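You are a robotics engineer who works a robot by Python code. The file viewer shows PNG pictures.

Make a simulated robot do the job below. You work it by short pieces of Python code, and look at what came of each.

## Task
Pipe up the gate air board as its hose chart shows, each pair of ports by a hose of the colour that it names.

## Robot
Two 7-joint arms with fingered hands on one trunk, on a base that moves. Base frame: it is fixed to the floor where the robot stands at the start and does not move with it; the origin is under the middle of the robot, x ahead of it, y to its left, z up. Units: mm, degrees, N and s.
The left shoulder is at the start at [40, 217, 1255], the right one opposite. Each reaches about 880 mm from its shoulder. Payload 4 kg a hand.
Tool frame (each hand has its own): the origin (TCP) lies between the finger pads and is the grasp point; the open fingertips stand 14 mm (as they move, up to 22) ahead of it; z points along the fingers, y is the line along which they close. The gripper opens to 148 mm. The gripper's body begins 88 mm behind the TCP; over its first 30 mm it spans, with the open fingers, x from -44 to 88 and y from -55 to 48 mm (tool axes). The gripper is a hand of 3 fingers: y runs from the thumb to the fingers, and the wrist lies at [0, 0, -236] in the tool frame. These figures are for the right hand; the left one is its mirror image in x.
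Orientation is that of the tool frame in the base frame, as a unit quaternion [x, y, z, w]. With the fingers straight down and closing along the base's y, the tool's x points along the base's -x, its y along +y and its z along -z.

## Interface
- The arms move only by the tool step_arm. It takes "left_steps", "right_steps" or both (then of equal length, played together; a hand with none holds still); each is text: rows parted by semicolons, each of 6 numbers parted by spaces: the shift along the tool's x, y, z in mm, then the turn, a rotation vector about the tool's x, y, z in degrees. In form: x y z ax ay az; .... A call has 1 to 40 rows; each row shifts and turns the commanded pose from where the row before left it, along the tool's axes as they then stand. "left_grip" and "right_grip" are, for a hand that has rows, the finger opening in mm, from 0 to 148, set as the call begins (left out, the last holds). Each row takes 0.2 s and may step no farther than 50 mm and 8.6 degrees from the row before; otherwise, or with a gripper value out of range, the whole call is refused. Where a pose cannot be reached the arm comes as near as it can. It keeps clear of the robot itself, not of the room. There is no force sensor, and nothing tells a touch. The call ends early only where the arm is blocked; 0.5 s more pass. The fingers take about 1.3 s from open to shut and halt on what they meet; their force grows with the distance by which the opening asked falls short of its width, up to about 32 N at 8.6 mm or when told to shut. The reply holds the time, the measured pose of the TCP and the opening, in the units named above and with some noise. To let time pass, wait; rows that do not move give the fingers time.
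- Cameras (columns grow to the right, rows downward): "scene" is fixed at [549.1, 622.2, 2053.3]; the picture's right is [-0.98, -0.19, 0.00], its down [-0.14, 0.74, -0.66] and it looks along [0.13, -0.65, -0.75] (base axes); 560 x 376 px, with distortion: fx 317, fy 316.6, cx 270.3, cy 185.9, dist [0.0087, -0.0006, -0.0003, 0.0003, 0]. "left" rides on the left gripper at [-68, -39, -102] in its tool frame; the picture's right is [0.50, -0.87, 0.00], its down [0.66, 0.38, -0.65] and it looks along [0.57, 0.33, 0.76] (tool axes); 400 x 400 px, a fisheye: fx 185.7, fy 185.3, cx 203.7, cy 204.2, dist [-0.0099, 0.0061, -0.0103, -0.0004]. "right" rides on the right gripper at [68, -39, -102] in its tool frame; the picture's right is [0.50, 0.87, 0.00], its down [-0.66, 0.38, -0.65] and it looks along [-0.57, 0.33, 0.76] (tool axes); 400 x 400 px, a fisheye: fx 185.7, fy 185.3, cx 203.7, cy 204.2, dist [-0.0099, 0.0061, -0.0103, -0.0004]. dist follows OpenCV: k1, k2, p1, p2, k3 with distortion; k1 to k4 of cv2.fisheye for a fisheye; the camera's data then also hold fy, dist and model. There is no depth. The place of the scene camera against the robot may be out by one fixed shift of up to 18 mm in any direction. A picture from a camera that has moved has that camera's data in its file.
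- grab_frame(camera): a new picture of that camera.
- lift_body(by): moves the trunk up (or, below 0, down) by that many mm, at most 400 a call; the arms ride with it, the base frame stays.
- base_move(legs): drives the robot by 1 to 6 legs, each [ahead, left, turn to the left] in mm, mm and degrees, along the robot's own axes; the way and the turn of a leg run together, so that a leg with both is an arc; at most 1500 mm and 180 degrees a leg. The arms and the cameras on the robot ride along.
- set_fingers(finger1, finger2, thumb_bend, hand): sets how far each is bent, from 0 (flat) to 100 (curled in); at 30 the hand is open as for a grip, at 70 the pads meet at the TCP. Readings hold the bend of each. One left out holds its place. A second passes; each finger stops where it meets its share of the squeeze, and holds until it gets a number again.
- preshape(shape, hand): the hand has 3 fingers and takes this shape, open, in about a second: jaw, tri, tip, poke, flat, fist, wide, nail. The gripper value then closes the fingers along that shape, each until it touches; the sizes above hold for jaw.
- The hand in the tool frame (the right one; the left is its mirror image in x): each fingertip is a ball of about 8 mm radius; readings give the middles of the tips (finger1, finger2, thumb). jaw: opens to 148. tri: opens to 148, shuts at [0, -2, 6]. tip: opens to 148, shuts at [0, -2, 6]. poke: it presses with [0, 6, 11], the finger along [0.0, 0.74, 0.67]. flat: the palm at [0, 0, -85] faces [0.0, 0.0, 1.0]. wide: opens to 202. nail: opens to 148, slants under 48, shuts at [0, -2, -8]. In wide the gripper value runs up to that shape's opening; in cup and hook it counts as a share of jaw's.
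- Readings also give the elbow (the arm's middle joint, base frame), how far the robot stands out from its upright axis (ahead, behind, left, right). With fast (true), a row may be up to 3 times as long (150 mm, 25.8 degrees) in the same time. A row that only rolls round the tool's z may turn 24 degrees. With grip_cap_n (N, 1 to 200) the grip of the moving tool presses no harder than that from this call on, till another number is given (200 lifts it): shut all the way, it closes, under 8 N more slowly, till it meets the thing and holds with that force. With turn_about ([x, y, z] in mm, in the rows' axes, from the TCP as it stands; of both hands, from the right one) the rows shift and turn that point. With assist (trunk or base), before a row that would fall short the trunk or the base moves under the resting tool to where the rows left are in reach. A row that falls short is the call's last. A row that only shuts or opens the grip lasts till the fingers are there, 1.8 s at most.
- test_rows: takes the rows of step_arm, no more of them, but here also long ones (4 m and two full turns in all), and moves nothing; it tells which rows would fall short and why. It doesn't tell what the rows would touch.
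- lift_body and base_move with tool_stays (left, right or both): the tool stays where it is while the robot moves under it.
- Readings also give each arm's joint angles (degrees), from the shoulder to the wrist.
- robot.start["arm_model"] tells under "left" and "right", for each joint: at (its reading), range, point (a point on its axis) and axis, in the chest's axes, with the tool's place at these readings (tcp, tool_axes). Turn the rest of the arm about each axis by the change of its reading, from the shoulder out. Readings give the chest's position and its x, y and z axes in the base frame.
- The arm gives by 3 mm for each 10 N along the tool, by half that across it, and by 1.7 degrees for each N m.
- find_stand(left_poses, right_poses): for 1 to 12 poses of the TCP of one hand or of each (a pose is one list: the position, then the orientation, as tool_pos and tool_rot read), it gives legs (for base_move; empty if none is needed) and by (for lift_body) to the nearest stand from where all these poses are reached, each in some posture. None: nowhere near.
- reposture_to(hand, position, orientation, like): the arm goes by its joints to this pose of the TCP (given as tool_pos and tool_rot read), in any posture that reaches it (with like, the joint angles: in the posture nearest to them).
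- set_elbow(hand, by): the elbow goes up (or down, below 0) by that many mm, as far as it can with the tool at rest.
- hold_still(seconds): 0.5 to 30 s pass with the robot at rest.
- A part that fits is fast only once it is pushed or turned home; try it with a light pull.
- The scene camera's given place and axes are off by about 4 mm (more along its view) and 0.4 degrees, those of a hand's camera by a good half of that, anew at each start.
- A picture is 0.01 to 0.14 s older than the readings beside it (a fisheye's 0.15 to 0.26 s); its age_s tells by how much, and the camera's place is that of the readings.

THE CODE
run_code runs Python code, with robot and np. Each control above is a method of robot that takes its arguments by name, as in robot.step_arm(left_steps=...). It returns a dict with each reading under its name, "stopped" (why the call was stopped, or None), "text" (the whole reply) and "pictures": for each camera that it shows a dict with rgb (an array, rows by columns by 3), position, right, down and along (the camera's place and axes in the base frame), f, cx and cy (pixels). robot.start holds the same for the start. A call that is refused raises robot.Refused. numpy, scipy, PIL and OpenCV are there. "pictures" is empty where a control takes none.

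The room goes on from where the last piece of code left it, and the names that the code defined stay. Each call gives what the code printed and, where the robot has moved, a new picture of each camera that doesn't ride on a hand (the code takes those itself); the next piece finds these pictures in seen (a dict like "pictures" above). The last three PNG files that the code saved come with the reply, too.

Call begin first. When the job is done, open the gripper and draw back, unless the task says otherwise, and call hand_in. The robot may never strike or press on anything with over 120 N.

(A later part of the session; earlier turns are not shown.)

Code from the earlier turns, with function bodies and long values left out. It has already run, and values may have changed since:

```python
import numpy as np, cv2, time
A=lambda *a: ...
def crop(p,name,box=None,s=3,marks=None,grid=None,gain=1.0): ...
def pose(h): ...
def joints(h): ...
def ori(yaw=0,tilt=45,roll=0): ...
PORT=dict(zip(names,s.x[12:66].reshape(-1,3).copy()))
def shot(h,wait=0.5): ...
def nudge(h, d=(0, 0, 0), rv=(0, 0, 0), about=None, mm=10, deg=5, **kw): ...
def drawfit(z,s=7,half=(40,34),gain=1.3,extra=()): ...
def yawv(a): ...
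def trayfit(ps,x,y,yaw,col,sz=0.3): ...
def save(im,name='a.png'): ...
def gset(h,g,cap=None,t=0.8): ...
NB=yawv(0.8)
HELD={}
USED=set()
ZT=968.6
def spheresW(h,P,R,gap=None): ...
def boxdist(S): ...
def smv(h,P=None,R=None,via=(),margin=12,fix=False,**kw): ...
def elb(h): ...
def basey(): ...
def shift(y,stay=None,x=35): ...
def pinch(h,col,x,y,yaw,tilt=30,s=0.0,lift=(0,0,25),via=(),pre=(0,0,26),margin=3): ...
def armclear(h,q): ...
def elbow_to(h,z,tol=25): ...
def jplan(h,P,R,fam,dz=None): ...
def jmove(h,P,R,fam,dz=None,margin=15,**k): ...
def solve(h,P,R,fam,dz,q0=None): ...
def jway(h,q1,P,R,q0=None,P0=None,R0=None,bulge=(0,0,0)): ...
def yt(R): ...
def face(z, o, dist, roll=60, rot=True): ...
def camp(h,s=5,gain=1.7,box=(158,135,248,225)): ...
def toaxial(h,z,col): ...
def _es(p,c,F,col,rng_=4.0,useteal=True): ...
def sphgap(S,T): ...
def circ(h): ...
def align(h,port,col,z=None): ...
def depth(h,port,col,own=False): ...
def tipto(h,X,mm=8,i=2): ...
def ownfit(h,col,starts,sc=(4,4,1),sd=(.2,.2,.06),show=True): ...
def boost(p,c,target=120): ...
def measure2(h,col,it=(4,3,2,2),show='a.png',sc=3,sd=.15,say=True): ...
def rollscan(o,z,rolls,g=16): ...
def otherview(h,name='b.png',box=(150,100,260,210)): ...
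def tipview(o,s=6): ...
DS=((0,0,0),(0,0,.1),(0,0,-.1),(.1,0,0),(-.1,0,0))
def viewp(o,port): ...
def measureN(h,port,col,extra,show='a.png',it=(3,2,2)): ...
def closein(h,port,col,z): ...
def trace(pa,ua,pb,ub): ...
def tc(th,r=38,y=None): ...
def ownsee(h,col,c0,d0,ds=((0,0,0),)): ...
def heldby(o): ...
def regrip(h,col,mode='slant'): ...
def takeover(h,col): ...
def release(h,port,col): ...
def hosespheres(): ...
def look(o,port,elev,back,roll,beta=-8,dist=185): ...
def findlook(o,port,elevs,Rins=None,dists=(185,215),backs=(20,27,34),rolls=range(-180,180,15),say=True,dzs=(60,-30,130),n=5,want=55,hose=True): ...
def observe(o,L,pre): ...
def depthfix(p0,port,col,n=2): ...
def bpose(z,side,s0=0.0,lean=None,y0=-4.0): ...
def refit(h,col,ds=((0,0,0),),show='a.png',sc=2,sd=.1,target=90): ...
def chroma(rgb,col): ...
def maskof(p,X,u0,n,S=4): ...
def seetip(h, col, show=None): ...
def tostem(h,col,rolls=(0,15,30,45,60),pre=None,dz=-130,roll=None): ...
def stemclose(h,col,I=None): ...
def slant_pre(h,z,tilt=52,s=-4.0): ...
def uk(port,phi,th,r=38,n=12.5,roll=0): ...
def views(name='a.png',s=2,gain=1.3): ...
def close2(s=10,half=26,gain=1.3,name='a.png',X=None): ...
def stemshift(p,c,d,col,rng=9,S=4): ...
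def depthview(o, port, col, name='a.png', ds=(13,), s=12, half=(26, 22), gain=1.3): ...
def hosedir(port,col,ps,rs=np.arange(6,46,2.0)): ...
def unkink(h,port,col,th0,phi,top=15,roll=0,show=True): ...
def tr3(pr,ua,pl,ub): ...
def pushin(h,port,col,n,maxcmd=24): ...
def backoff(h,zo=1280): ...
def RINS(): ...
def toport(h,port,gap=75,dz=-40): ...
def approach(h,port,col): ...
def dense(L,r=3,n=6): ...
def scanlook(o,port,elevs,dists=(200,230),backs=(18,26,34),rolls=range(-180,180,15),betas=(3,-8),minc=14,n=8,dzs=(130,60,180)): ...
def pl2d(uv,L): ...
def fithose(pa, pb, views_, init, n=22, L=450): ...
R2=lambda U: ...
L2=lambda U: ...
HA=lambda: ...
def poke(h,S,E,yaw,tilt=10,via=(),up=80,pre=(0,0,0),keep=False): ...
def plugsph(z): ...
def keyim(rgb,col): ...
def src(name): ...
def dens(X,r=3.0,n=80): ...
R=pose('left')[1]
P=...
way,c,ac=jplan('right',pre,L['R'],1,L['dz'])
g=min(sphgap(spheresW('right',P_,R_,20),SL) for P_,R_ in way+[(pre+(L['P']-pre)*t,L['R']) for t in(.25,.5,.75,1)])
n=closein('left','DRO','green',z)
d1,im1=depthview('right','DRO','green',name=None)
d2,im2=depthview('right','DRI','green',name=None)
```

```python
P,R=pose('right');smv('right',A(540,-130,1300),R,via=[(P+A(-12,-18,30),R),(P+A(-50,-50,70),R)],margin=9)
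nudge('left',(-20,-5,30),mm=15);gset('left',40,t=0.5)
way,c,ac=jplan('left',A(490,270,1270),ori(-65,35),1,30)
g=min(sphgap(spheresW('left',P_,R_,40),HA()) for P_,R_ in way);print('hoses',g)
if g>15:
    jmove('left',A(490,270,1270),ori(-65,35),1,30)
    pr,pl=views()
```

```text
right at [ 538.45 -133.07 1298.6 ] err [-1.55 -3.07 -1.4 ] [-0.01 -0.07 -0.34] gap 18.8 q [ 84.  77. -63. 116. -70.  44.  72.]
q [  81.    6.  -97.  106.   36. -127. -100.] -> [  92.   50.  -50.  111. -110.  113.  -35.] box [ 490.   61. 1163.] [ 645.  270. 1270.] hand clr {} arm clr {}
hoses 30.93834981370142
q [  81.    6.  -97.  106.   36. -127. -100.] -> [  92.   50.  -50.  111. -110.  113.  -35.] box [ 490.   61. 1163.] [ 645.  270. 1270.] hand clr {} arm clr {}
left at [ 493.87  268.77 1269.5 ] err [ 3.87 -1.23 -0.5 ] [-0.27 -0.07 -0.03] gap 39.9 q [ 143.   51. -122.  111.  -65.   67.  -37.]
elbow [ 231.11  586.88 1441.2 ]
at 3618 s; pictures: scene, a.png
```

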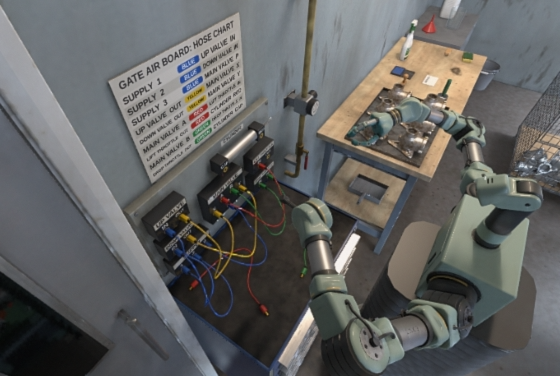

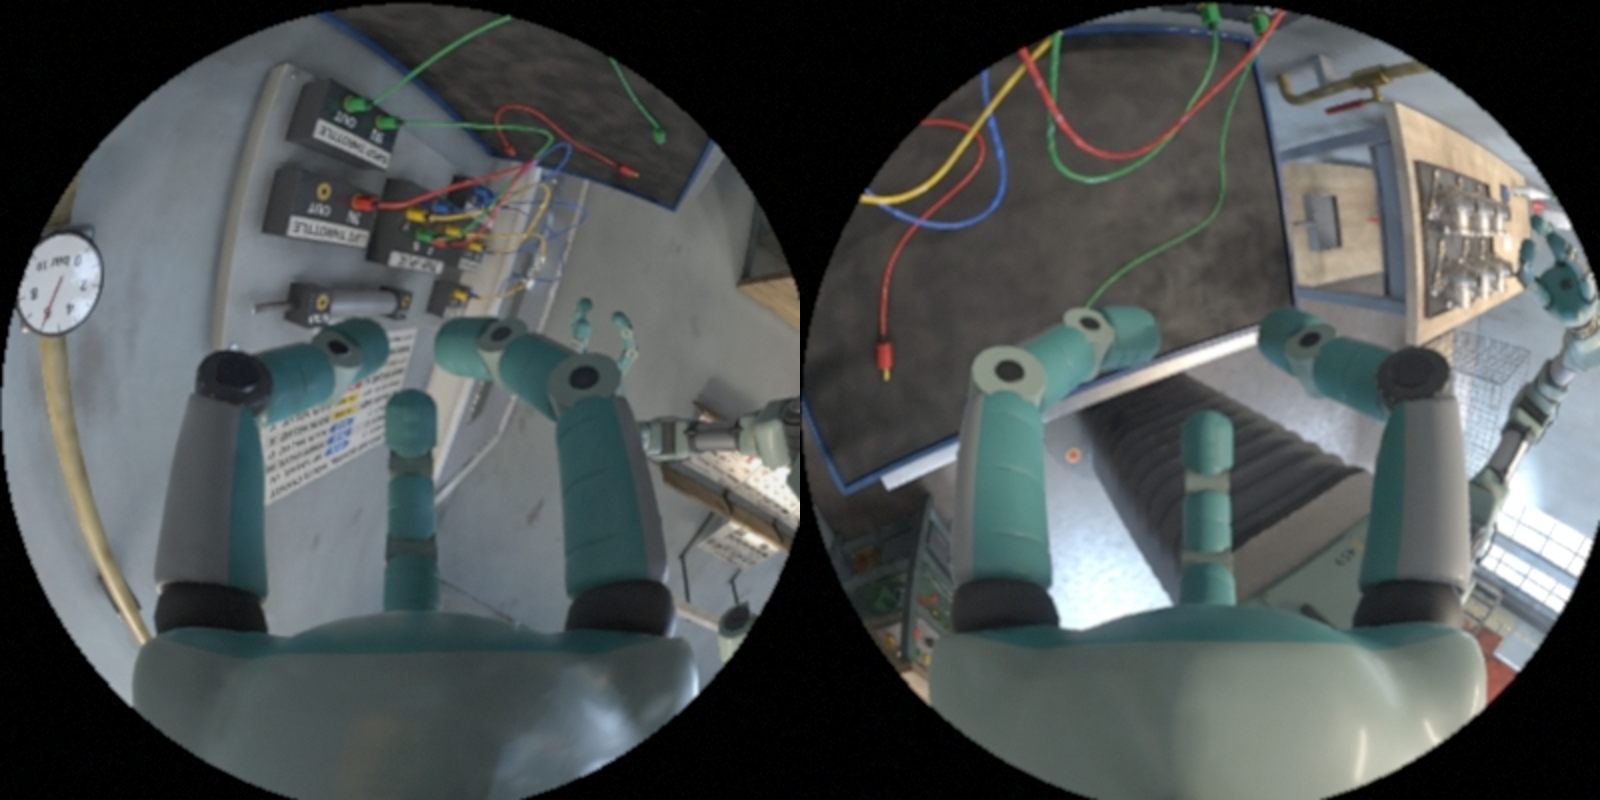

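```python
shift(310)
OPT['nohose']=False
gset('right',44,cap=12)
zg=dict(c=A(476,280,ZT),d=yawv(100));P,R=slant_pre('right',zg,40,-3.5)
jmove('right',A(490,150,1230),ori(95,42),1,-30)
pr=shot('right');pl=shot('left',0)
zg=trayfit([pr],476,280,100,'green');save(np.hstack([drawfit(zg,6,half=(50,50),gain=1.4),np.array(crop(pl,None,(100,100,300,300),s=3,gain=1.3))]))
P,R=slant_pre('right',zg,40,-3.5);S=spheresW('right',P,R,44);print('hose gap %.0f'%sphgap(S,HA()),{k:round(v) for k,v in boxdist(S).items() if v<25})
for dz in(-130,-30,60): print(solve('right',P,R,1,dz,joints('right')))
```

```text
base [ 32.62 314.34   0.  ] -22.9
q [ 85.  77. -63. 116. -70.  45.  72.] -> [  79.   46.  -42.  100. -105.  120.  -73.] box [ 490.   84. 1230.] [ 533.  150. 1294.] hand clr {} arm clr {}
right at [ 491.07  148.34 1228.8 ] err [ 1.07 -1.66 -1.2 ] [-0.01  0.09  0.09] gap 42.9 q [ 96.  54. -70. 101. -83.  99. -72.]
elbow [ 310.1  -182.31 1292.2 ]
plug [477.74 282.13 968.61] yaw 100.5 [(23, 8)] rms 0.44
hose gap 28 {'tray': -5, 'rimF': 24}
(array([  63.14,   37.3 ,  -69.67,  105.46, -107.12,   78.86,  -62.79]), np.float64(38.540438781565), array([ 356.8 , -102.78, 1128.63]))
(array([  85.63,   38.54, -102.41,  105.46,  -82.52,   52.  ,  -60.39]), np.float64(38.54391250697485), array([ 380.38, -108.29, 1228.62]))
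(array([ 104.16,   30.78, -131.11,  105.46,  -46.55,   30.96,  -76.69]), np.float64(15.888412252191898), array([ 397.83,  -71.01, 1318.62]))
at 3630 s; pictures: scene, a.png
```

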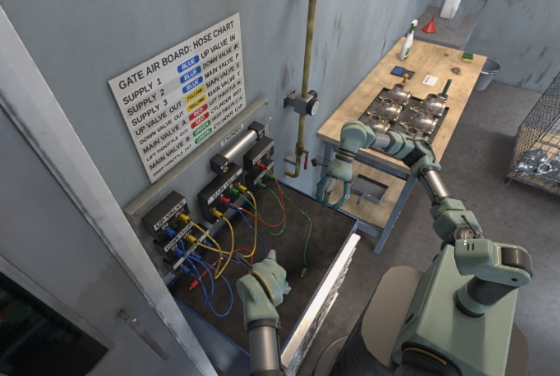

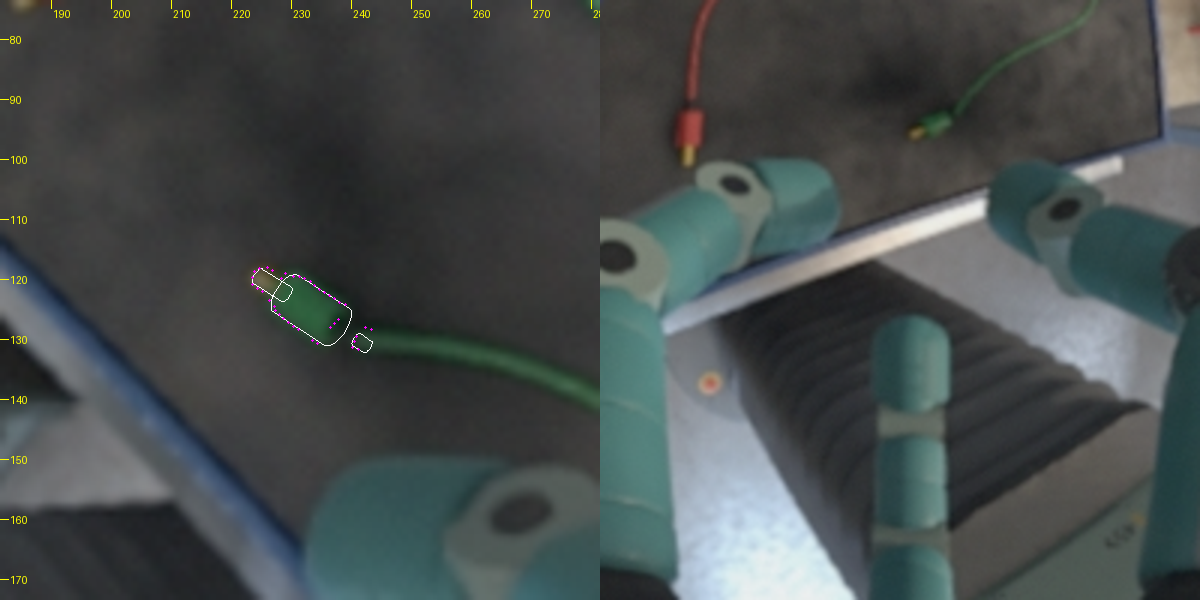

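```python
OPT['nohose']=True
jmove('right',P+A(-10,-10,80),R,1,-30);elbow_to('right',1230)
z=pinch('right','green',477.7,282.1,100.5,tilt=40,s=-3,lift=(0,0,25),pre=(0,0,26))
```

```text
q [ 96.  54. -70. 101. -83.  99. -72.] -> [ 84.  42. -85. 111. -90.  70. -57.] box [ 468.  189. 1059.] [ 483.  271. 1172.] hand clr {} arm clr {}
right at [ 467.2   270.02 1059.1 ] err [-0.84 -0.53  0.18] [ 0.01 -0.01  0.12] gap 43.1 q [ 78.  42. -76. 112. -96.  76. -56.]
elbow [ 363.87 -123.87 1204.9 ]
right at [ 476.97  280.44 1004.2 ] err [-0.93 -0.57 -0.72] [-0.22 -0.13  0.2 ] gap 43.1 q [ 79.  40. -88. 108. -93.  65. -58.]
plug [477.63 283.47 968.68] yaw 97.7 [(54, 29)] rms 0.36
down [ 0.34 -0.79  0.33] [ 15.5   9.1   5.7 -14.5   8.    6.2  -1.1 -19.7   6.3]
closed [ 11.7   5.1   6.5 -14.5   5.7   6.6  -0.1 -10.9   4.6] [67.0, 66.0, 67.0]
held [ 13.1   3.6   6.7 -14.1   4.7   5.7   0.  -14.2   5.4] [-0.21  3.86  8.27] [ 0.   -0.76  0.64]
at 3655 s; pictures: scene, a.png
```

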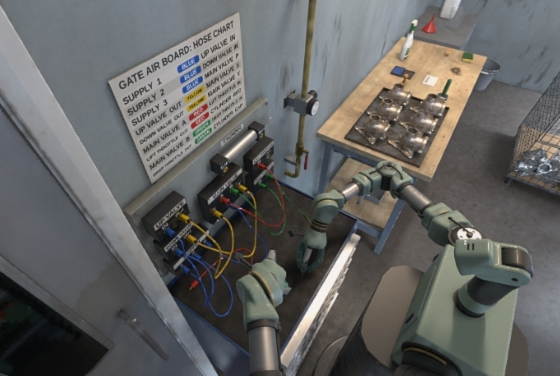

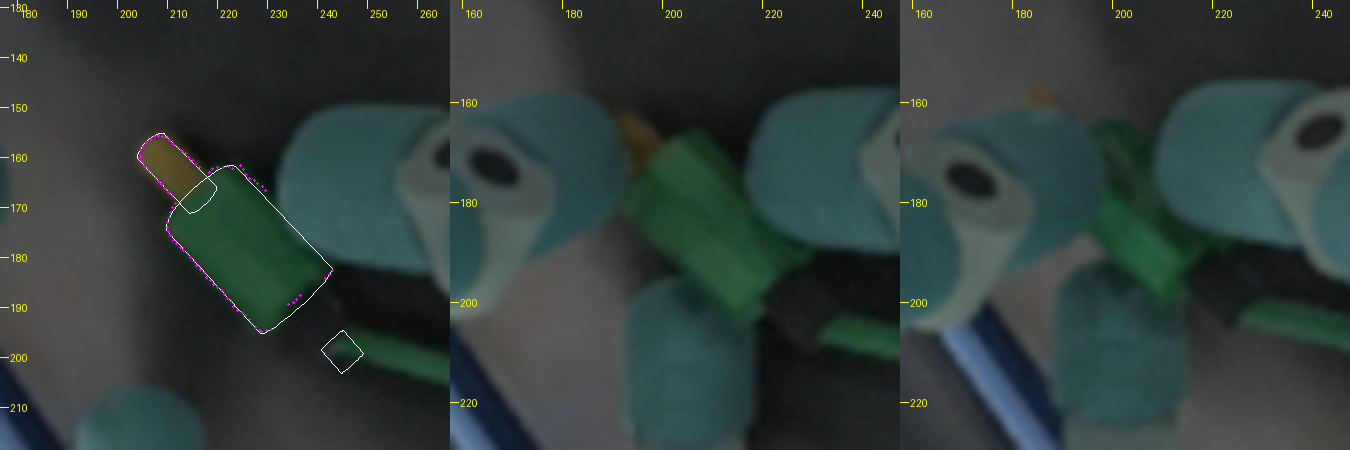

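```python
P,R=pose('right')
smv('right',A(503,265,1140),ori(88,40),via=[(P+A(3,-3,30),R)],margin=3)
P,R=pose('right');c=P+R.apply(HELD['c']);d=R.apply(HELD['d'])
c,d,z=ownsee('right','green',c,d,DS);save(drawfit(z,5,half=(45,45),gain=1.4),'b.png')
gset('left',19)
tostem('right','green',pre=A(485,basey()+150,1230))
```

```text
right at [ 500.89  264.6  1142.4 ] err [-2.11 -0.4   2.4 ] [-0.08  0.21 -0.33] gap 8.1 q [ 92.  43. -81. 111. -91.  73. -41.]
own view: plug at [0.4  0.14 8.26] [-0.02 -0.73  0.69] moved [0.22 2.84 0.95] size says 1.1 farther [(25, 10)] rms 0.38
in hand [-0.57  0.74 10.09] [-0.   -0.73  0.69] [(22, 13)] world d [ 0.04  1.   -0.06]
rolls {0: -4.6, 15: -3.7, 30: -1.6, 45: 1.2, 60: 3.4} -> 60
left at [ 485.18  465.15 1231.1 ] err [0.18 0.94 1.1 ] [0. 0. 0.] gap 19.8 q [ 140.   52. -123.  117.  -69.   59.  -29.]
q [ 140.   52. -123.  117.  -69.   59.  -29.] -> [  56.   51.  -66.  102.  -31.   54. -167.] box [ 485.  381. 1135.] [ 489.  459. 1224.] hand clr {} arm clr {}
left at [ 488.56  380.7  1133.  ] err [-0.55 -0.03 -2.26] [ 0.04 -0.27  0.28] gap 19.8 q [  58.   52.  -69.  103.  -28.   52. -169.]
elbow [ 282.94  798.98 1137.5 ]
left at [ 500.73  340.31 1127.9 ] err [-1.85 -0.51  0.27] [-0.25  0.31 -0.43] gap 19.8 q [  55.   45.  -64.  100.  -36.   51. -162.]
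tip in other [-0.28  0.96 46.57] shifts [ 0. -0.] [ 0.25 -1.  ] scores 0.09 0.27 off [ 0.43 -0.65]
tip in other [ 2.75 -1.08 20.71] shifts [0. 0.] [0.5  0.25] scores 0.05 0.36 off [0.4  0.05]
tip in other [-0.3  -0.07  8.  ] shifts [0. 0.] [0.5  0.75] scores 0.05 0.36 off [0.3  0.35]
tip in other [0.09 0.99 0.41] shifts [0. 0.] [1.  0.5] scores 0.04 0.35 off [0.8 0.1]
stem grip [-8.9  5.9  7.6  8.   4.7  6.5 -0.5 -6.4  4.7] radius 8.9 e [ 0.55 -0.06  0.05]
at 3676 s; pictures: scene, b.png, a.png
```

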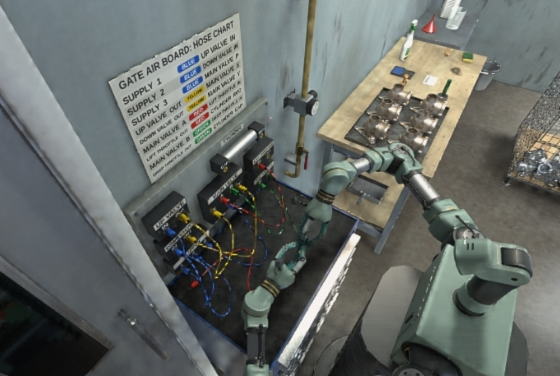

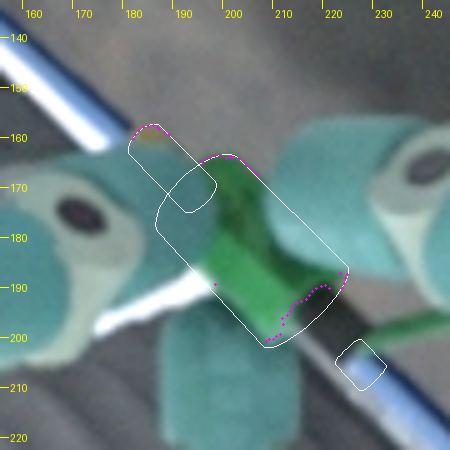

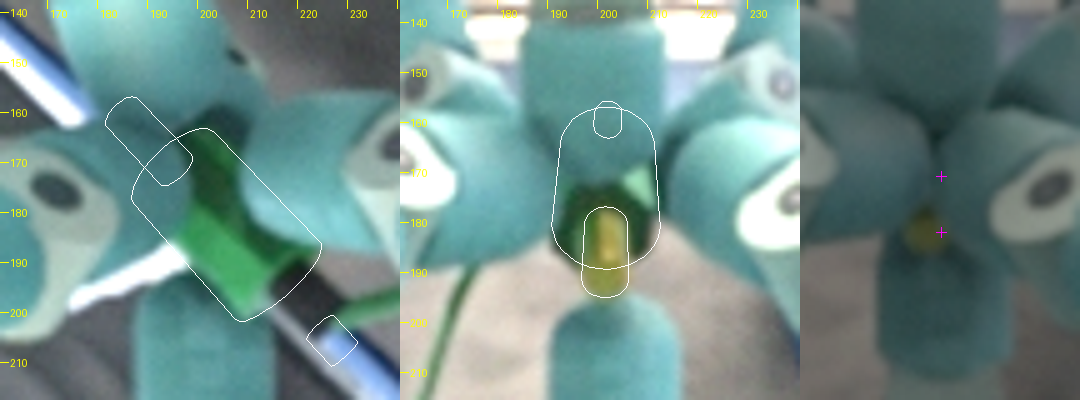

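```python
z=regrip('right','green','slant')
pr,pl=shot('right'),shot('left',0)
save(np.hstack([np.array(crop(pr,None,(100,80,300,280),s=3,gain=1.3)),np.array(crop(pl,None,(100,80,300,280),s=3,gain=1.5))]),'b.png')
```

```text
own view: plug at [-2.19  1.98  8.35] [ 0.03 -0.69  0.73] moved [-2.44 -2.03  0.63] size says 1.2 farther [(40, 0)] rms 0.38
right at [ 500.24  258.77 1141.4 ] err [ 2.74 -0.79  0.32] [ 0.13 -0.07  0.13] gap 22.7 q [ 60.  44. -45. 114. -97.  76. -49.]
right at [ 497.74  256.5  1133.7 ] err [ 0.73  1.86 -0.34] [-0.11 -0.1  -0.18] gap 33.1 q [ 37.  41. -30. 112. -82.  63. -66.]
own view: plug at [-1.07 -0.38 13.7 ] [ 0.06 -0.09  0.99] moved [-0.44 -0.11  0.25] size says -0.5 farther [(31, 0)] rms 0.37
own view: plug at [ 0.69  0.07 10.51] [ 0.02 -0.05  1.  ] moved [-0.27 -0.23 -0.27] size says 1.7 farther [(21, 0)] rms 0.30
own view: plug at [ 0.28 -0.6   9.04] [ 0.01 -0.06  1.  ] moved [-0.11 -0.16 -0.27] size says 2.7 farther [(17, 0)] rms 0.33
at 3688 s; pictures: scene, a.png, b.png
```

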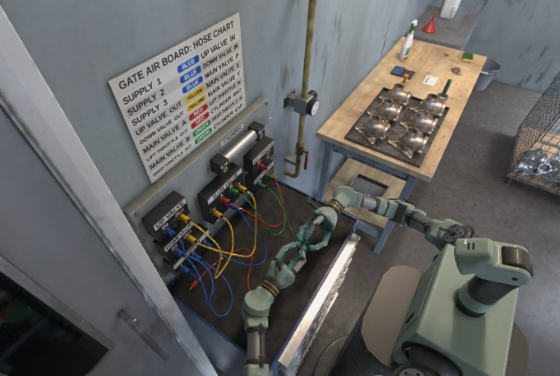

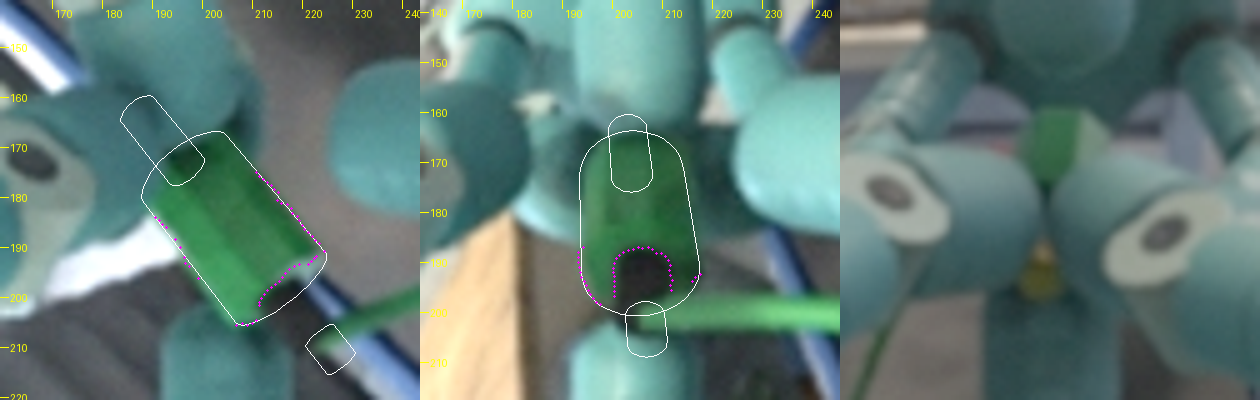

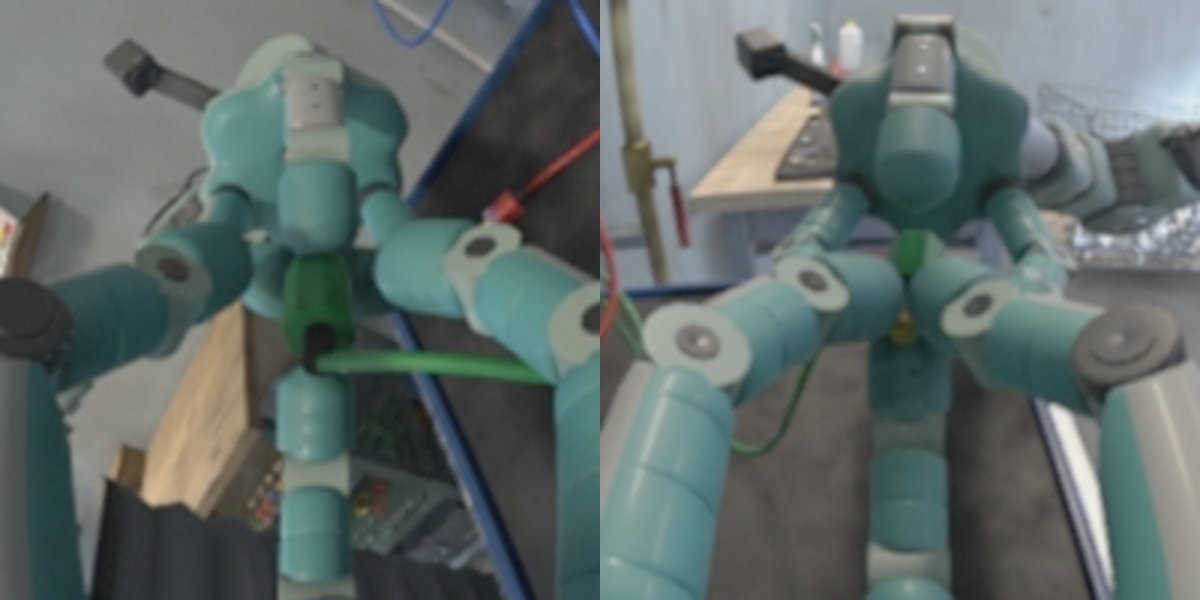

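```python
save(takeover('right','green'))
P,R=pose('left');smv('left',P+A(-15,70,130),R)
nudge('right',(0,0,50))
PL=np.vstack([np.r_[PORT[p]-NB*g,9] for p in USED for g in(6,14,22,30)])
by=basey()
for roll in(0,30,60):
    OPT['roll']=roll;out=[]
    for g,op in((109,14),(60,14),(21,14),(21,34),(51,34)):
        S=spheresW('right',PORT['CAP']-NB*g,RINS(),op);out.append((round(sphgap(S,HA())),round(sphgap(S,PL)),round(min(boxdist(S).values()))))
    print(roll,out)
OPT['roll']=0
for yb in(315,380,440):
    print(yb,[(dz,solve('right',PORT['CAP']-NB*21-A(0,yb-by,0),RINS(),-1,dz,joints('right'))[0].round().astype(int).tolist()) for dz in(-40,0,40)])
```

```text
closed [ 11.5   6.9   5.9 -10.9   6.8   4.9  -0.6 -13.3   5.7] radius 13.2 [ 0.33 -0.13]
left at [ 490.07  410.31 1255.  ] err [ 2.44  0.37 -1.9 ] [-0.02  0.17 -0.18] gap 28.9 q [  64.   55.  -55.  106.  -36.   57. -147.]
0 [(111, 112, 95), (93, 88, 46), (79, 74, 7), (79, 74, 7), (87, 82, 37)]
30 [(101, 106, 95), (75, 78, 46), (62, 58, 7), (60, 56, 6), (69, 69, 36)]
60 [(97, 104, 95), (70, 74, 46), (56, 52, 7), (54, 49, 6), (64, 65, 36)]
315 [(-40, [81, 8, -58, 89, 27, -93, -93]), (0, [88, 12, -70, 89, 32, -93, -83]), (40, [96, 14, -81, 89, 37, -91, -74])]
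380 [(-40, [81, 18, -58, 95, 30, -91, -94]), (0, [88, 21, -70, 95, 34, -89, -85]), (40, [96, 23, -81, 95, 37, -87, -76])]
440 [(-40, [80, 27, -57, 99, 33, -86, -97]), (0, [88, 30, -69, 99, 35, -84, -88]), (40, [96, 32, -82, 99, 37, -81, -79])]
at 3698 s; pictures: scene, a.png
```

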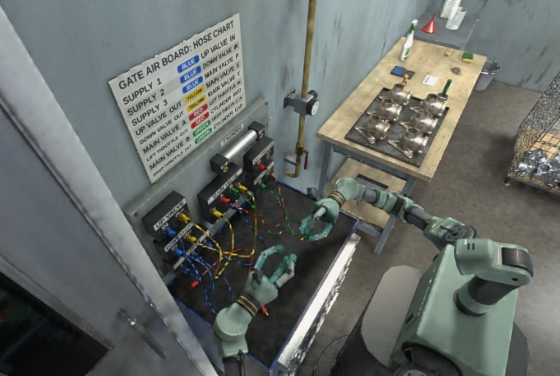

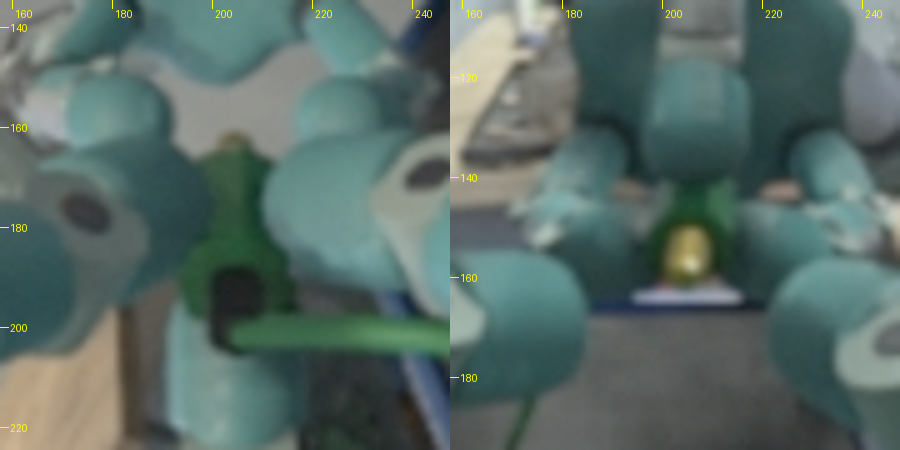

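```python
shift(360,stay='right')
P,R=pose('left');smv('left',A(490,520,1300),R)
R=pose('right')[1]
smv('right',A(555,150,1370),ori(70,88),via=[(A(510,150,1250),R)],mm=15)
elbow_to('right',1250)
pl=shot('left');I=[np.array(crop(pl,None,s=2,gain=1.3))]
jmove('right',PORT['CAP']-NB*(34+75),RINS(),-1,0);elbow_to('right',1260)
pl=shot('left');I.append(np.array(crop(pl,None,s=2,gain=1.3)));save(np.hstack(I))
```

```text
base [ 32.24 356.2    0.  ] -22.6
left at [ 488.7  517.4 1301.2] err [-1.3 -2.6  1.2] [0.06 0.05 0.05] gap 28.9 q [  67.   60.  -51.  102.  -35.   68. -147.]
right at [ 555.88  150.56 1367.4 ] err [ 0.88  0.56 -2.6 ] [ 0.07  0.24 -0.04] gap 12.8 q [ 62.  54. -20. 101. -75.  70. -49.]
q [ 80.  66. -53. 100. -48.  54. -60.] -> [  88.   22.  -68.  114.   46. -114.  -72.] box [ 563.  160. 1346.] [ 677.  301. 1366.] hand clr {} arm clr {}
right at [ 676.12  299.89 1348.5 ] err [-1.26 -0.69  2.26] [-0.31 -0.14  0.29] gap 13.1 q [ 118.   24. -105.  115.   54. -102.  -46.]
elbow [ 385.53   22.53 1410.6 ]
at 3714 s; pictures: scene, a.png
```

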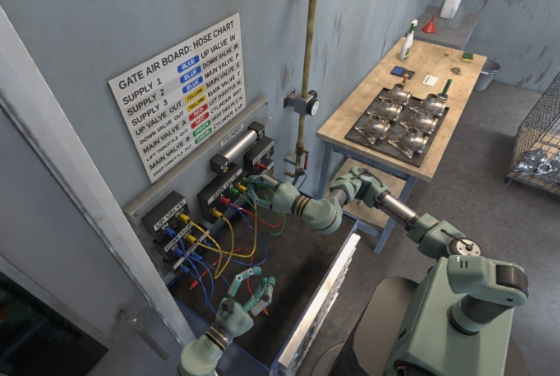

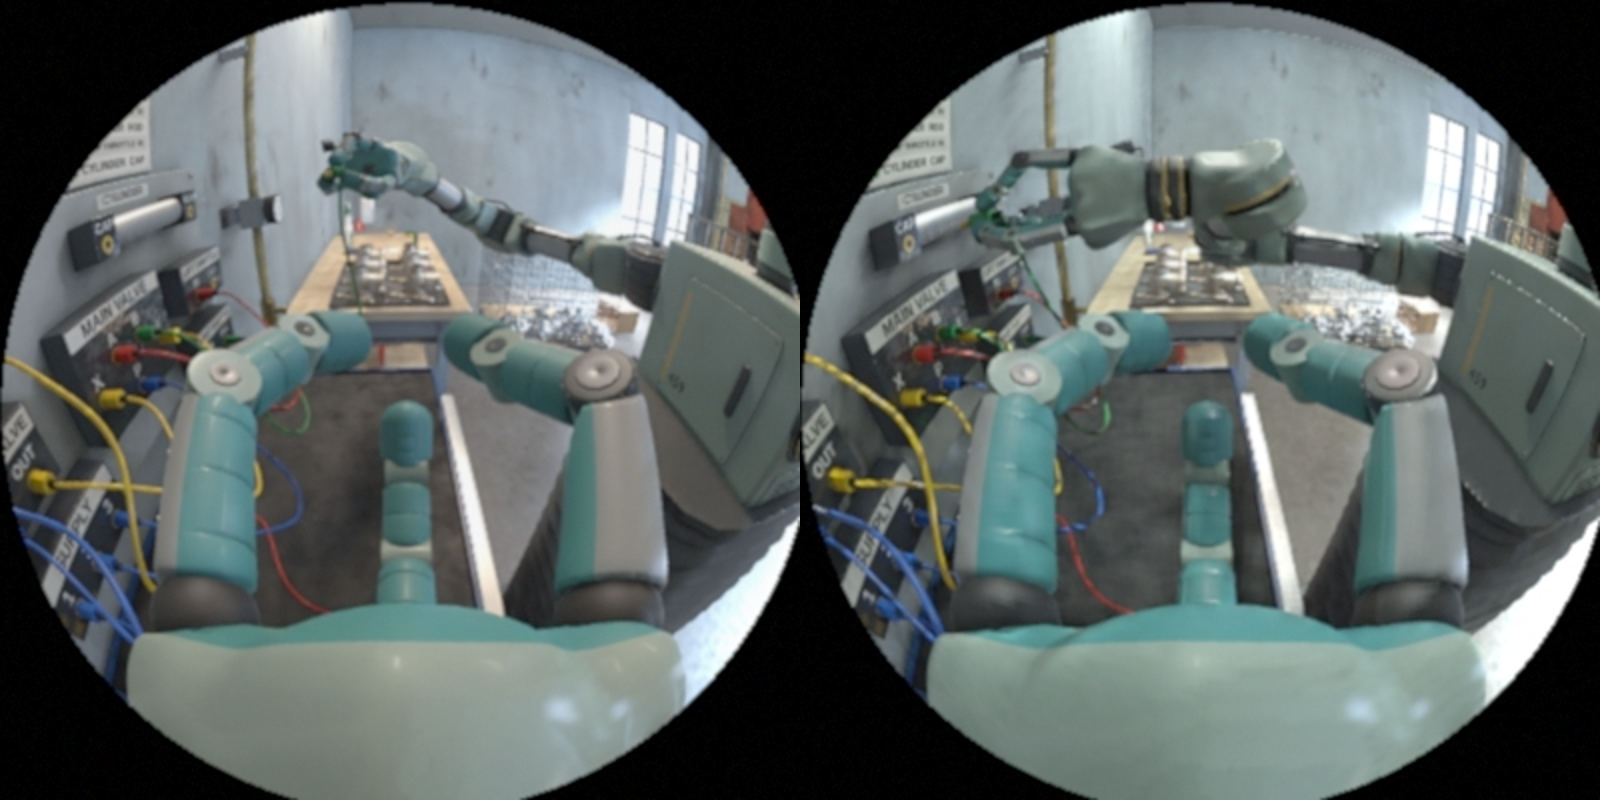

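```python
print(elb('right'),joints('right').round())
Ls=scanlook('left','CAP',(35,45,55),dists=(185,205),backs=(18,26),dzs=(130,60,180),n=8)
```

```text
[ 427.66   31.64 1263.4 ] [  88.   22.  -69.  115.   46. -116.  -71.]
193 clear poses
(35, 18, 45, -8, 185) clr 30 dz 130 [ 112.   23.  -93.   55.  -68.   79. -106.] m 46 [ 695.  411. 1324.] [-70.  49.  43.]
(45, 18, 45, -8, 185) clr 31 dz 130 [ 110.   16.  -75.   47.  -99.  102. -105.] m 39 [ 689.  409. 1344.] [-68.  40.  43.]
(35, 18, 45, 3, 205) clr 31 dz 130 [ 114.   28.  -98.   63.  -54.   61. -103.] m 49 [ 702.  407. 1341.] [-67.  60.  45.]
(45, 18, 45, 3, 205) clr 35 dz 130 [111.  23. -82.  57. -82.  80. -95.] m 46 [ 697.  403. 1361.] [-64.  51.  46.]
(55, 18, 45, 3, 205) clr 30 dz 130 [ 109.   14.  -62.   49. -116.  105.  -96.] m 37 [ 691.  393. 1379.] [-58.  42.  46.]
(55, 18, 60, 3, 205) clr 40 dz 130 [ 109.   11.  -58.   41. -121.  108. -119.] m 34 [ 706.  404. 1378.] [-60.  42.  60.]
(55, 18, 60, 3, 185) clr 26 dz 130 [ 109.   12.  -66.   41. -111.  102. -116.] m 35 [ 712.  394. 1362.] [-60.  42.  60.]
(35, 18, -75, -8, 205) clr 33 dz 130 [ 107.    5.  -36.   35. -119.  104.   11.] m 28 [ 683.  333. 1463.] [-74.  63. -78.]
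at 3714 s; pictures: none, as the robot has not moved
```

```python
L=Ls[2]
gset('left',19)
observe('left',L,A(600,L['P'][1]+50,L['P'][2]+25))
z=approach('right','CAP','green')
```

```text
q [  67.   60.  -52.  102.  -35.   67. -148.] -> [118.  45. -93.  90. -63.  59. -86.] box [ 504.  457. 1309.] [ 600.  508. 1366.] hand clr {} arm clr {}
left at [ 602.2   458.38 1367.2 ] err [2.2  1.62 0.95] [0.37 0.05 0.1 ] gap 19.5 q [110.  45. -79.  90. -76.  68. -83.]
elbow [ 329.14  812.56 1363.2 ]
left at [ 707.55  410.44 1339.9 ] err [ 5.16  3.68 -1.35] [-0.21 -0.4  -0.24] gap 19.5
left at [ 707.55  410.44 1339.9 ] err [ 5.16  3.68 -1.35] [-0.21 -0.4  -0.24] gap 19.5 q [105.  28. -79.  63. -74.  70. -98.]
right at [ 719.45  301.68 1347.1 ] err [0.08 0.51 0.86] [-0.26 -0.07  0.24] gap 13.0 q [  90.   22.  -71.  106.   41. -103.  -76.]
tip-port [-31.69   1.25   2.42] d [ 1.    0.01 -0.01] [(18, 7), (24, 27)] rms 0.49 ring 72 72 held tip [-0.22 -2.27 34.71] [ 0.01 -0.02  1.  ] px [202.46 163.9 ]
tip-port [-32.     0.2   -0.47] d [ 1.    0.01 -0.01] [(16, 7), (24, 25)] rms 0.46 ring 72 72 held tip [-0.83 -2.09 35.95] [ 0.01 -0.02  1.  ] px [202.29 163.84]
at 3723 s; pictures: scene, c.png
```

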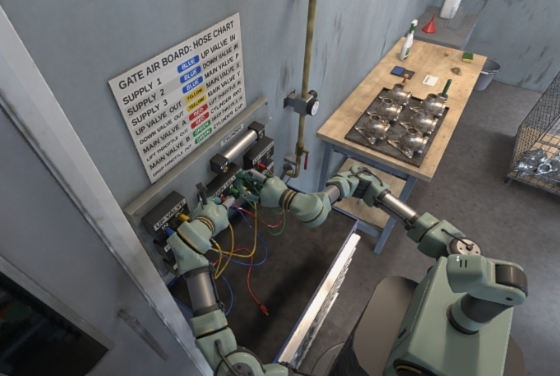

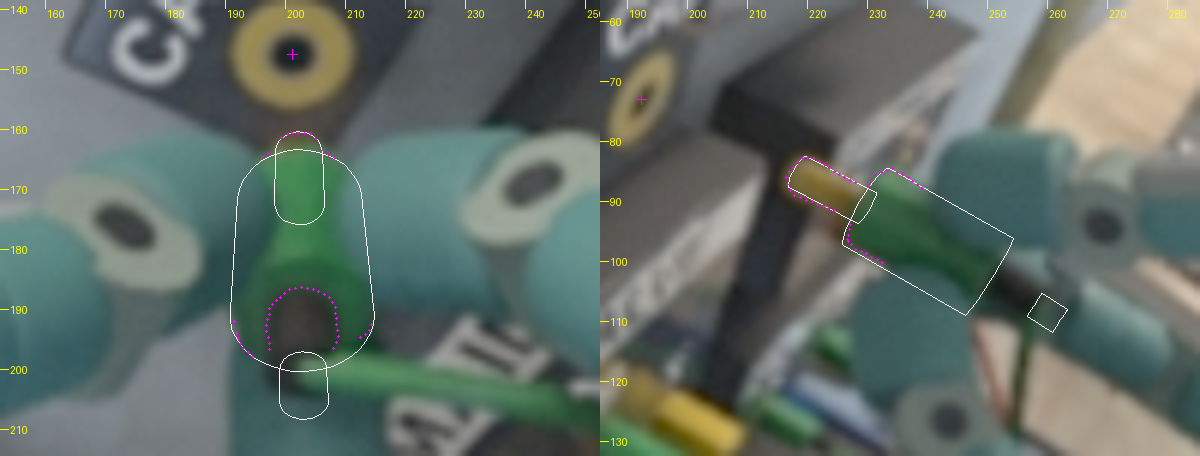

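```python
print(src('mv'))
S=spheresW('left',*pose('left'),20);print({k:round(v) for k,v in boxdist(S).items() if v<70},round(sphgap(S,HA())),round(sphgap(S,PL)),round(sphgap(S,spheresW('right',*pose('right'),14))))
print({k:round(v) for k,v in armclear('left',joints('left')).items() if v<100})
pr,pl=views()
```

```text
# none mv
{'main': 64, 'blocksL': 28, 'door': 57} 35 46 42
{'door': 67}
at 3724 s; pictures: scene, a.png
```

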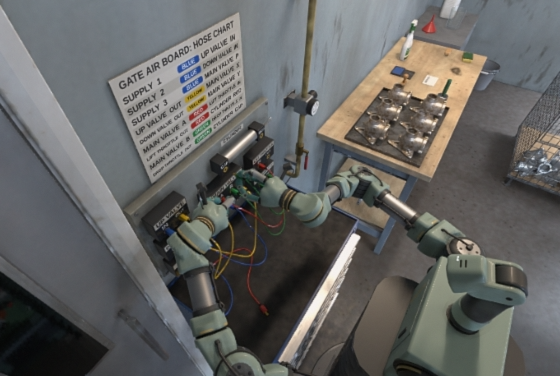

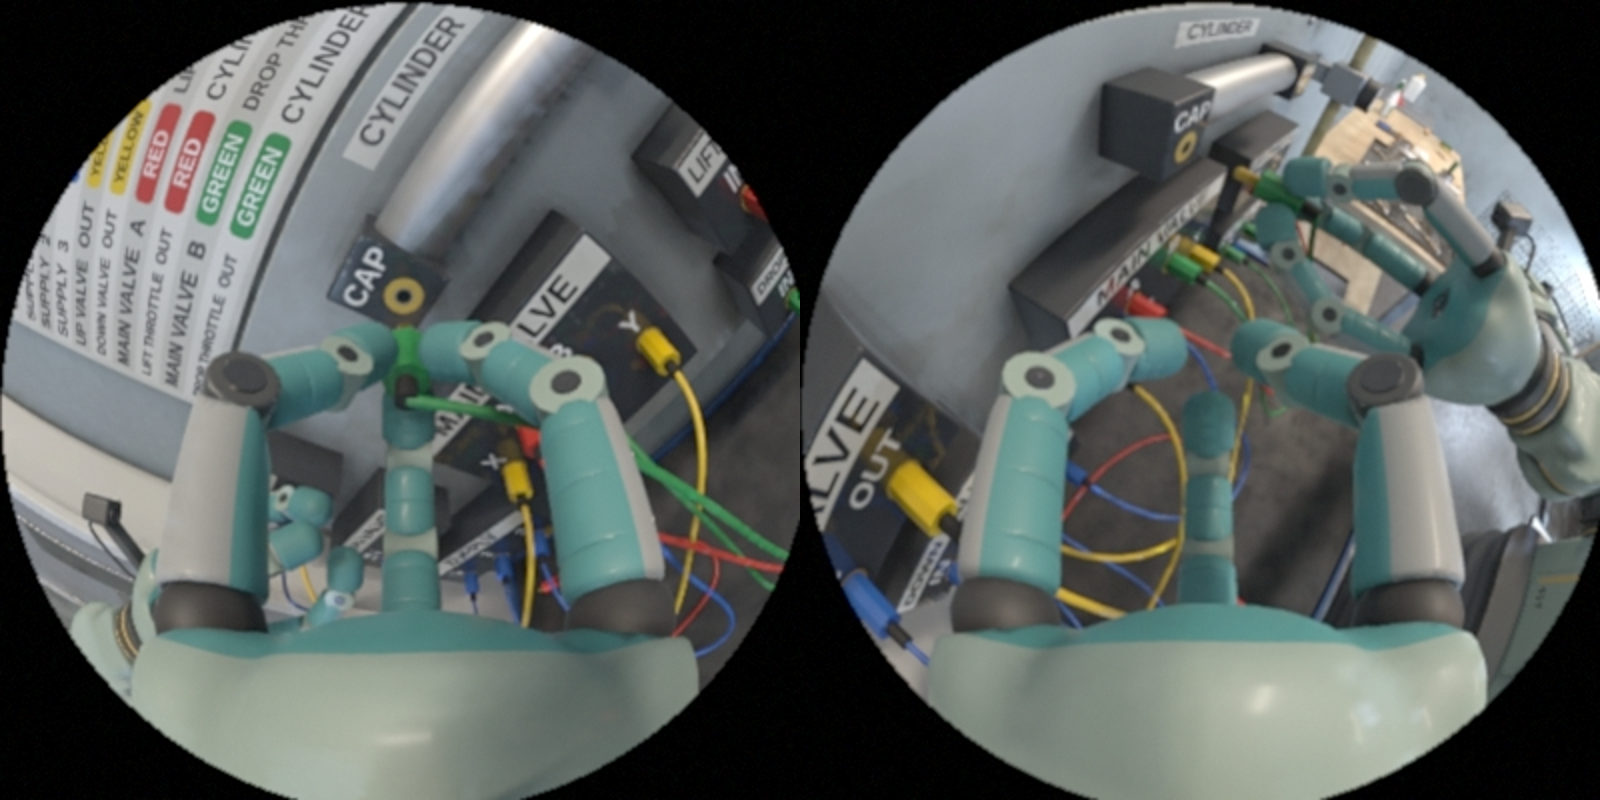

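```python
n=closein('right','CAP','green',z)
```

```text
near [-11.01   0.69   0.42] own [-10.59   0.97   0.16] ringn 49 72 [(18, 23)] miss [0.2, 0.1] tcp [-46.59  -0.49  -1.34]
near [-8.9   0.43 -0.71] own [-8.19  0.91 -1.15] ringn 46 70 [(18, 23)] miss [0.3, 0.2] tcp [-44.23  -0.16  -3.24]
near [-8.67 -0.3  -0.29] own [-8.14  0.06 -0.63] ringn 44 69 [(20, 23)] miss [0.2, 0.2] tcp [-44.25  -2.23  -2.54]
near [-8.52 -0.89  0.13] own [-7.88 -0.44 -0.3 ] ringn 42 72 [(20, 23)] miss [0.3, 0.2] tcp [-44.21  -2.32  -2.54]
near [-2.61 -0.73 -0.09] own [-1.96 -0.25 -0.57] ringn 34 56 [(20, 8)] miss [0.4, 0.3] tcp [-37.72  -1.25  -2.14]
near [-2.08  0.09 -0.67] own [-1.4   0.56 -1.12] ringn 37 56 [(16, 8)] miss [0.3, 0.2] tcp [-37.68  -1.35  -1.84]
near [-2.71  0.43 -0.02] own [-1.71  1.11 -0.66] ringn 37 56 [(21, 9)] miss [0.4, 0.3] tcp [-37.85  -1.2   -1.54]
at 3731 s; pictures: scene, a.png
```

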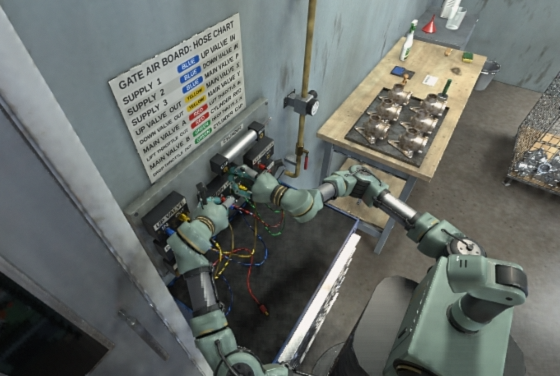

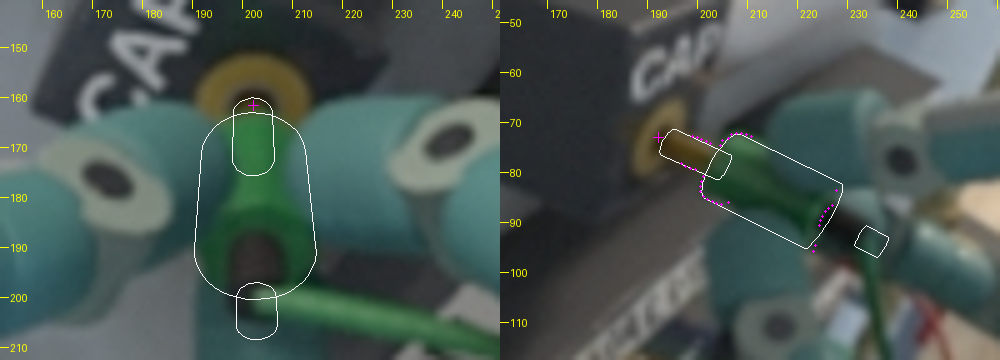

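```python
ok=pushin('right','CAP','green',n)
```

```text
cmd 3.6 seen [2.46 0.04 0.49] own 3.8
  cmd 6.6 seen [5.86 0.08 0.54] own 6.1
  cmd 9.6 seen [ 6.55 -0.33  0.77] own 8.8
  cmd 12.6 seen [ 7.41 -0.21  0.58] own 9.7
  cmd 15.6 seen [ 8.78 -1.34 -0.19] own 11.1
  cmd 17.6 seen [13.23 -0.86 -0.1 ] own 14.1
  cmd 19.6 seen [13.23 -1.13 -0.25] own 14.7
  cmd 10.7 seen [12.61 -0.14 -0.24] own 13.3
  cmd 21.3 seen [13.04 -0.57 -0.21] own 14.6
HELD THE PULL
at 3747 s; pictures: scene, a.png
```

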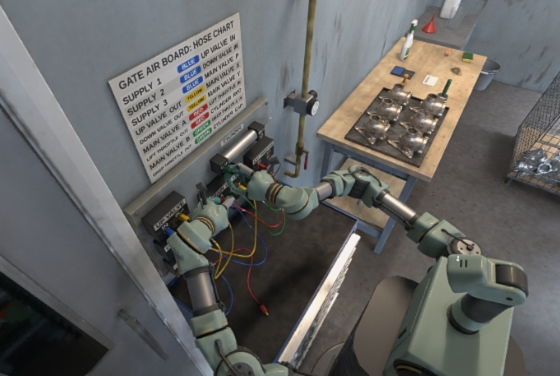

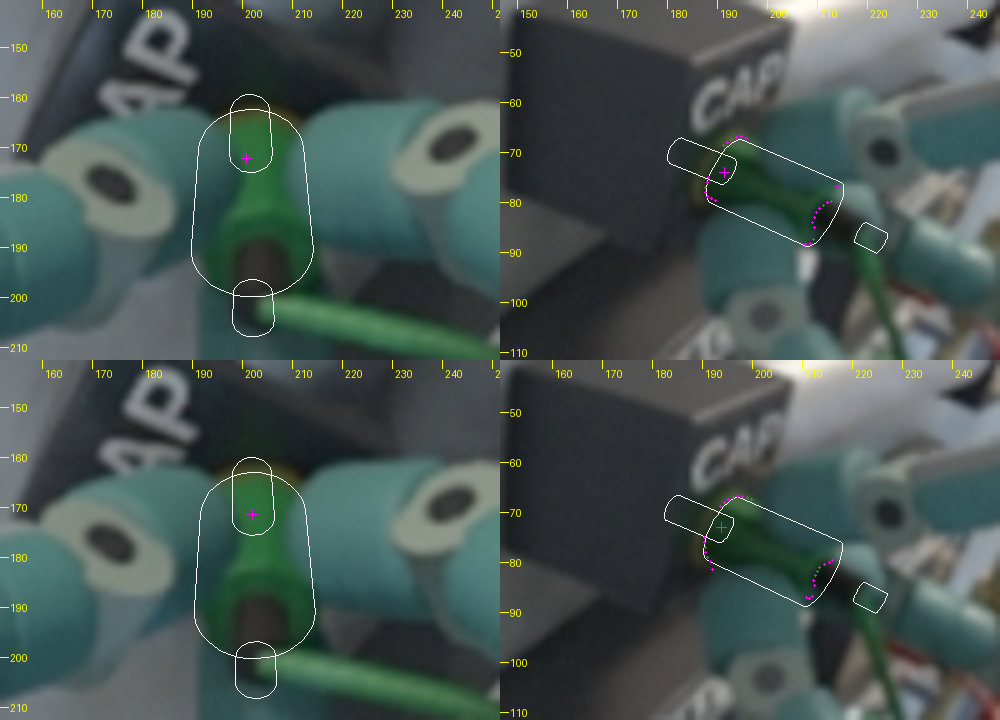

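```python
release('right','CAP','green')
d1,im1=depthview('left','CAP','green',name='c.png')
print(src('hosedir'));print(src('uk'));print(src('unkink'))
pr,pl=views()
```

```text
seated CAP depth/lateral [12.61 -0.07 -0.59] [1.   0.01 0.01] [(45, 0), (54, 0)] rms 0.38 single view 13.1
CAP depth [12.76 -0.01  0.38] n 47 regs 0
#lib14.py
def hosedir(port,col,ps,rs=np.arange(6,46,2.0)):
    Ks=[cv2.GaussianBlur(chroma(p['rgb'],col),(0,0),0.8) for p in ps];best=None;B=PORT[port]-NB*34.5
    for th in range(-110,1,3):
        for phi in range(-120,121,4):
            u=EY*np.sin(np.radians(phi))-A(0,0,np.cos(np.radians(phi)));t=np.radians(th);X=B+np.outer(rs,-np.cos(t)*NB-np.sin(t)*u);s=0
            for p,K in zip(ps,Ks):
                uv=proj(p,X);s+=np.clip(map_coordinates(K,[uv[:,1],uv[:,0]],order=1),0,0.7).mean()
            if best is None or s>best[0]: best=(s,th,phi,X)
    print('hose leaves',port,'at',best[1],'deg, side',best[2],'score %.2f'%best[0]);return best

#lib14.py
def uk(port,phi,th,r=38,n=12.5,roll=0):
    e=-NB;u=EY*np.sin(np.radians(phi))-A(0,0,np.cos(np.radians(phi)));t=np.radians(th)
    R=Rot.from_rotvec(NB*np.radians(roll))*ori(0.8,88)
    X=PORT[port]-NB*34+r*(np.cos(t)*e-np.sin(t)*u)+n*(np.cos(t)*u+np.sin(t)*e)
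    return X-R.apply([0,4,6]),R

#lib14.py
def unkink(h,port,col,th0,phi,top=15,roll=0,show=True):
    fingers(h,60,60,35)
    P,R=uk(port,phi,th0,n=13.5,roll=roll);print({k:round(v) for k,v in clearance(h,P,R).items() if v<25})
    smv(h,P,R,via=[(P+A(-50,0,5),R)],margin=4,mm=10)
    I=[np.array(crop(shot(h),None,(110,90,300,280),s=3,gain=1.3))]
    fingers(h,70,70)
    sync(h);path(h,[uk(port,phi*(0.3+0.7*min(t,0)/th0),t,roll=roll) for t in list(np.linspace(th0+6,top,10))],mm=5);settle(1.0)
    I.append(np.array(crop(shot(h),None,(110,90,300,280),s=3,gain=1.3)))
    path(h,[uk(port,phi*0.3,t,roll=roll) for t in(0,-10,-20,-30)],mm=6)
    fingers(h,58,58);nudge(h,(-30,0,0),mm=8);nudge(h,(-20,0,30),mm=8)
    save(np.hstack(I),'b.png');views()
at 3755 s; pictures: scene, b.png, c.png, a.png
```

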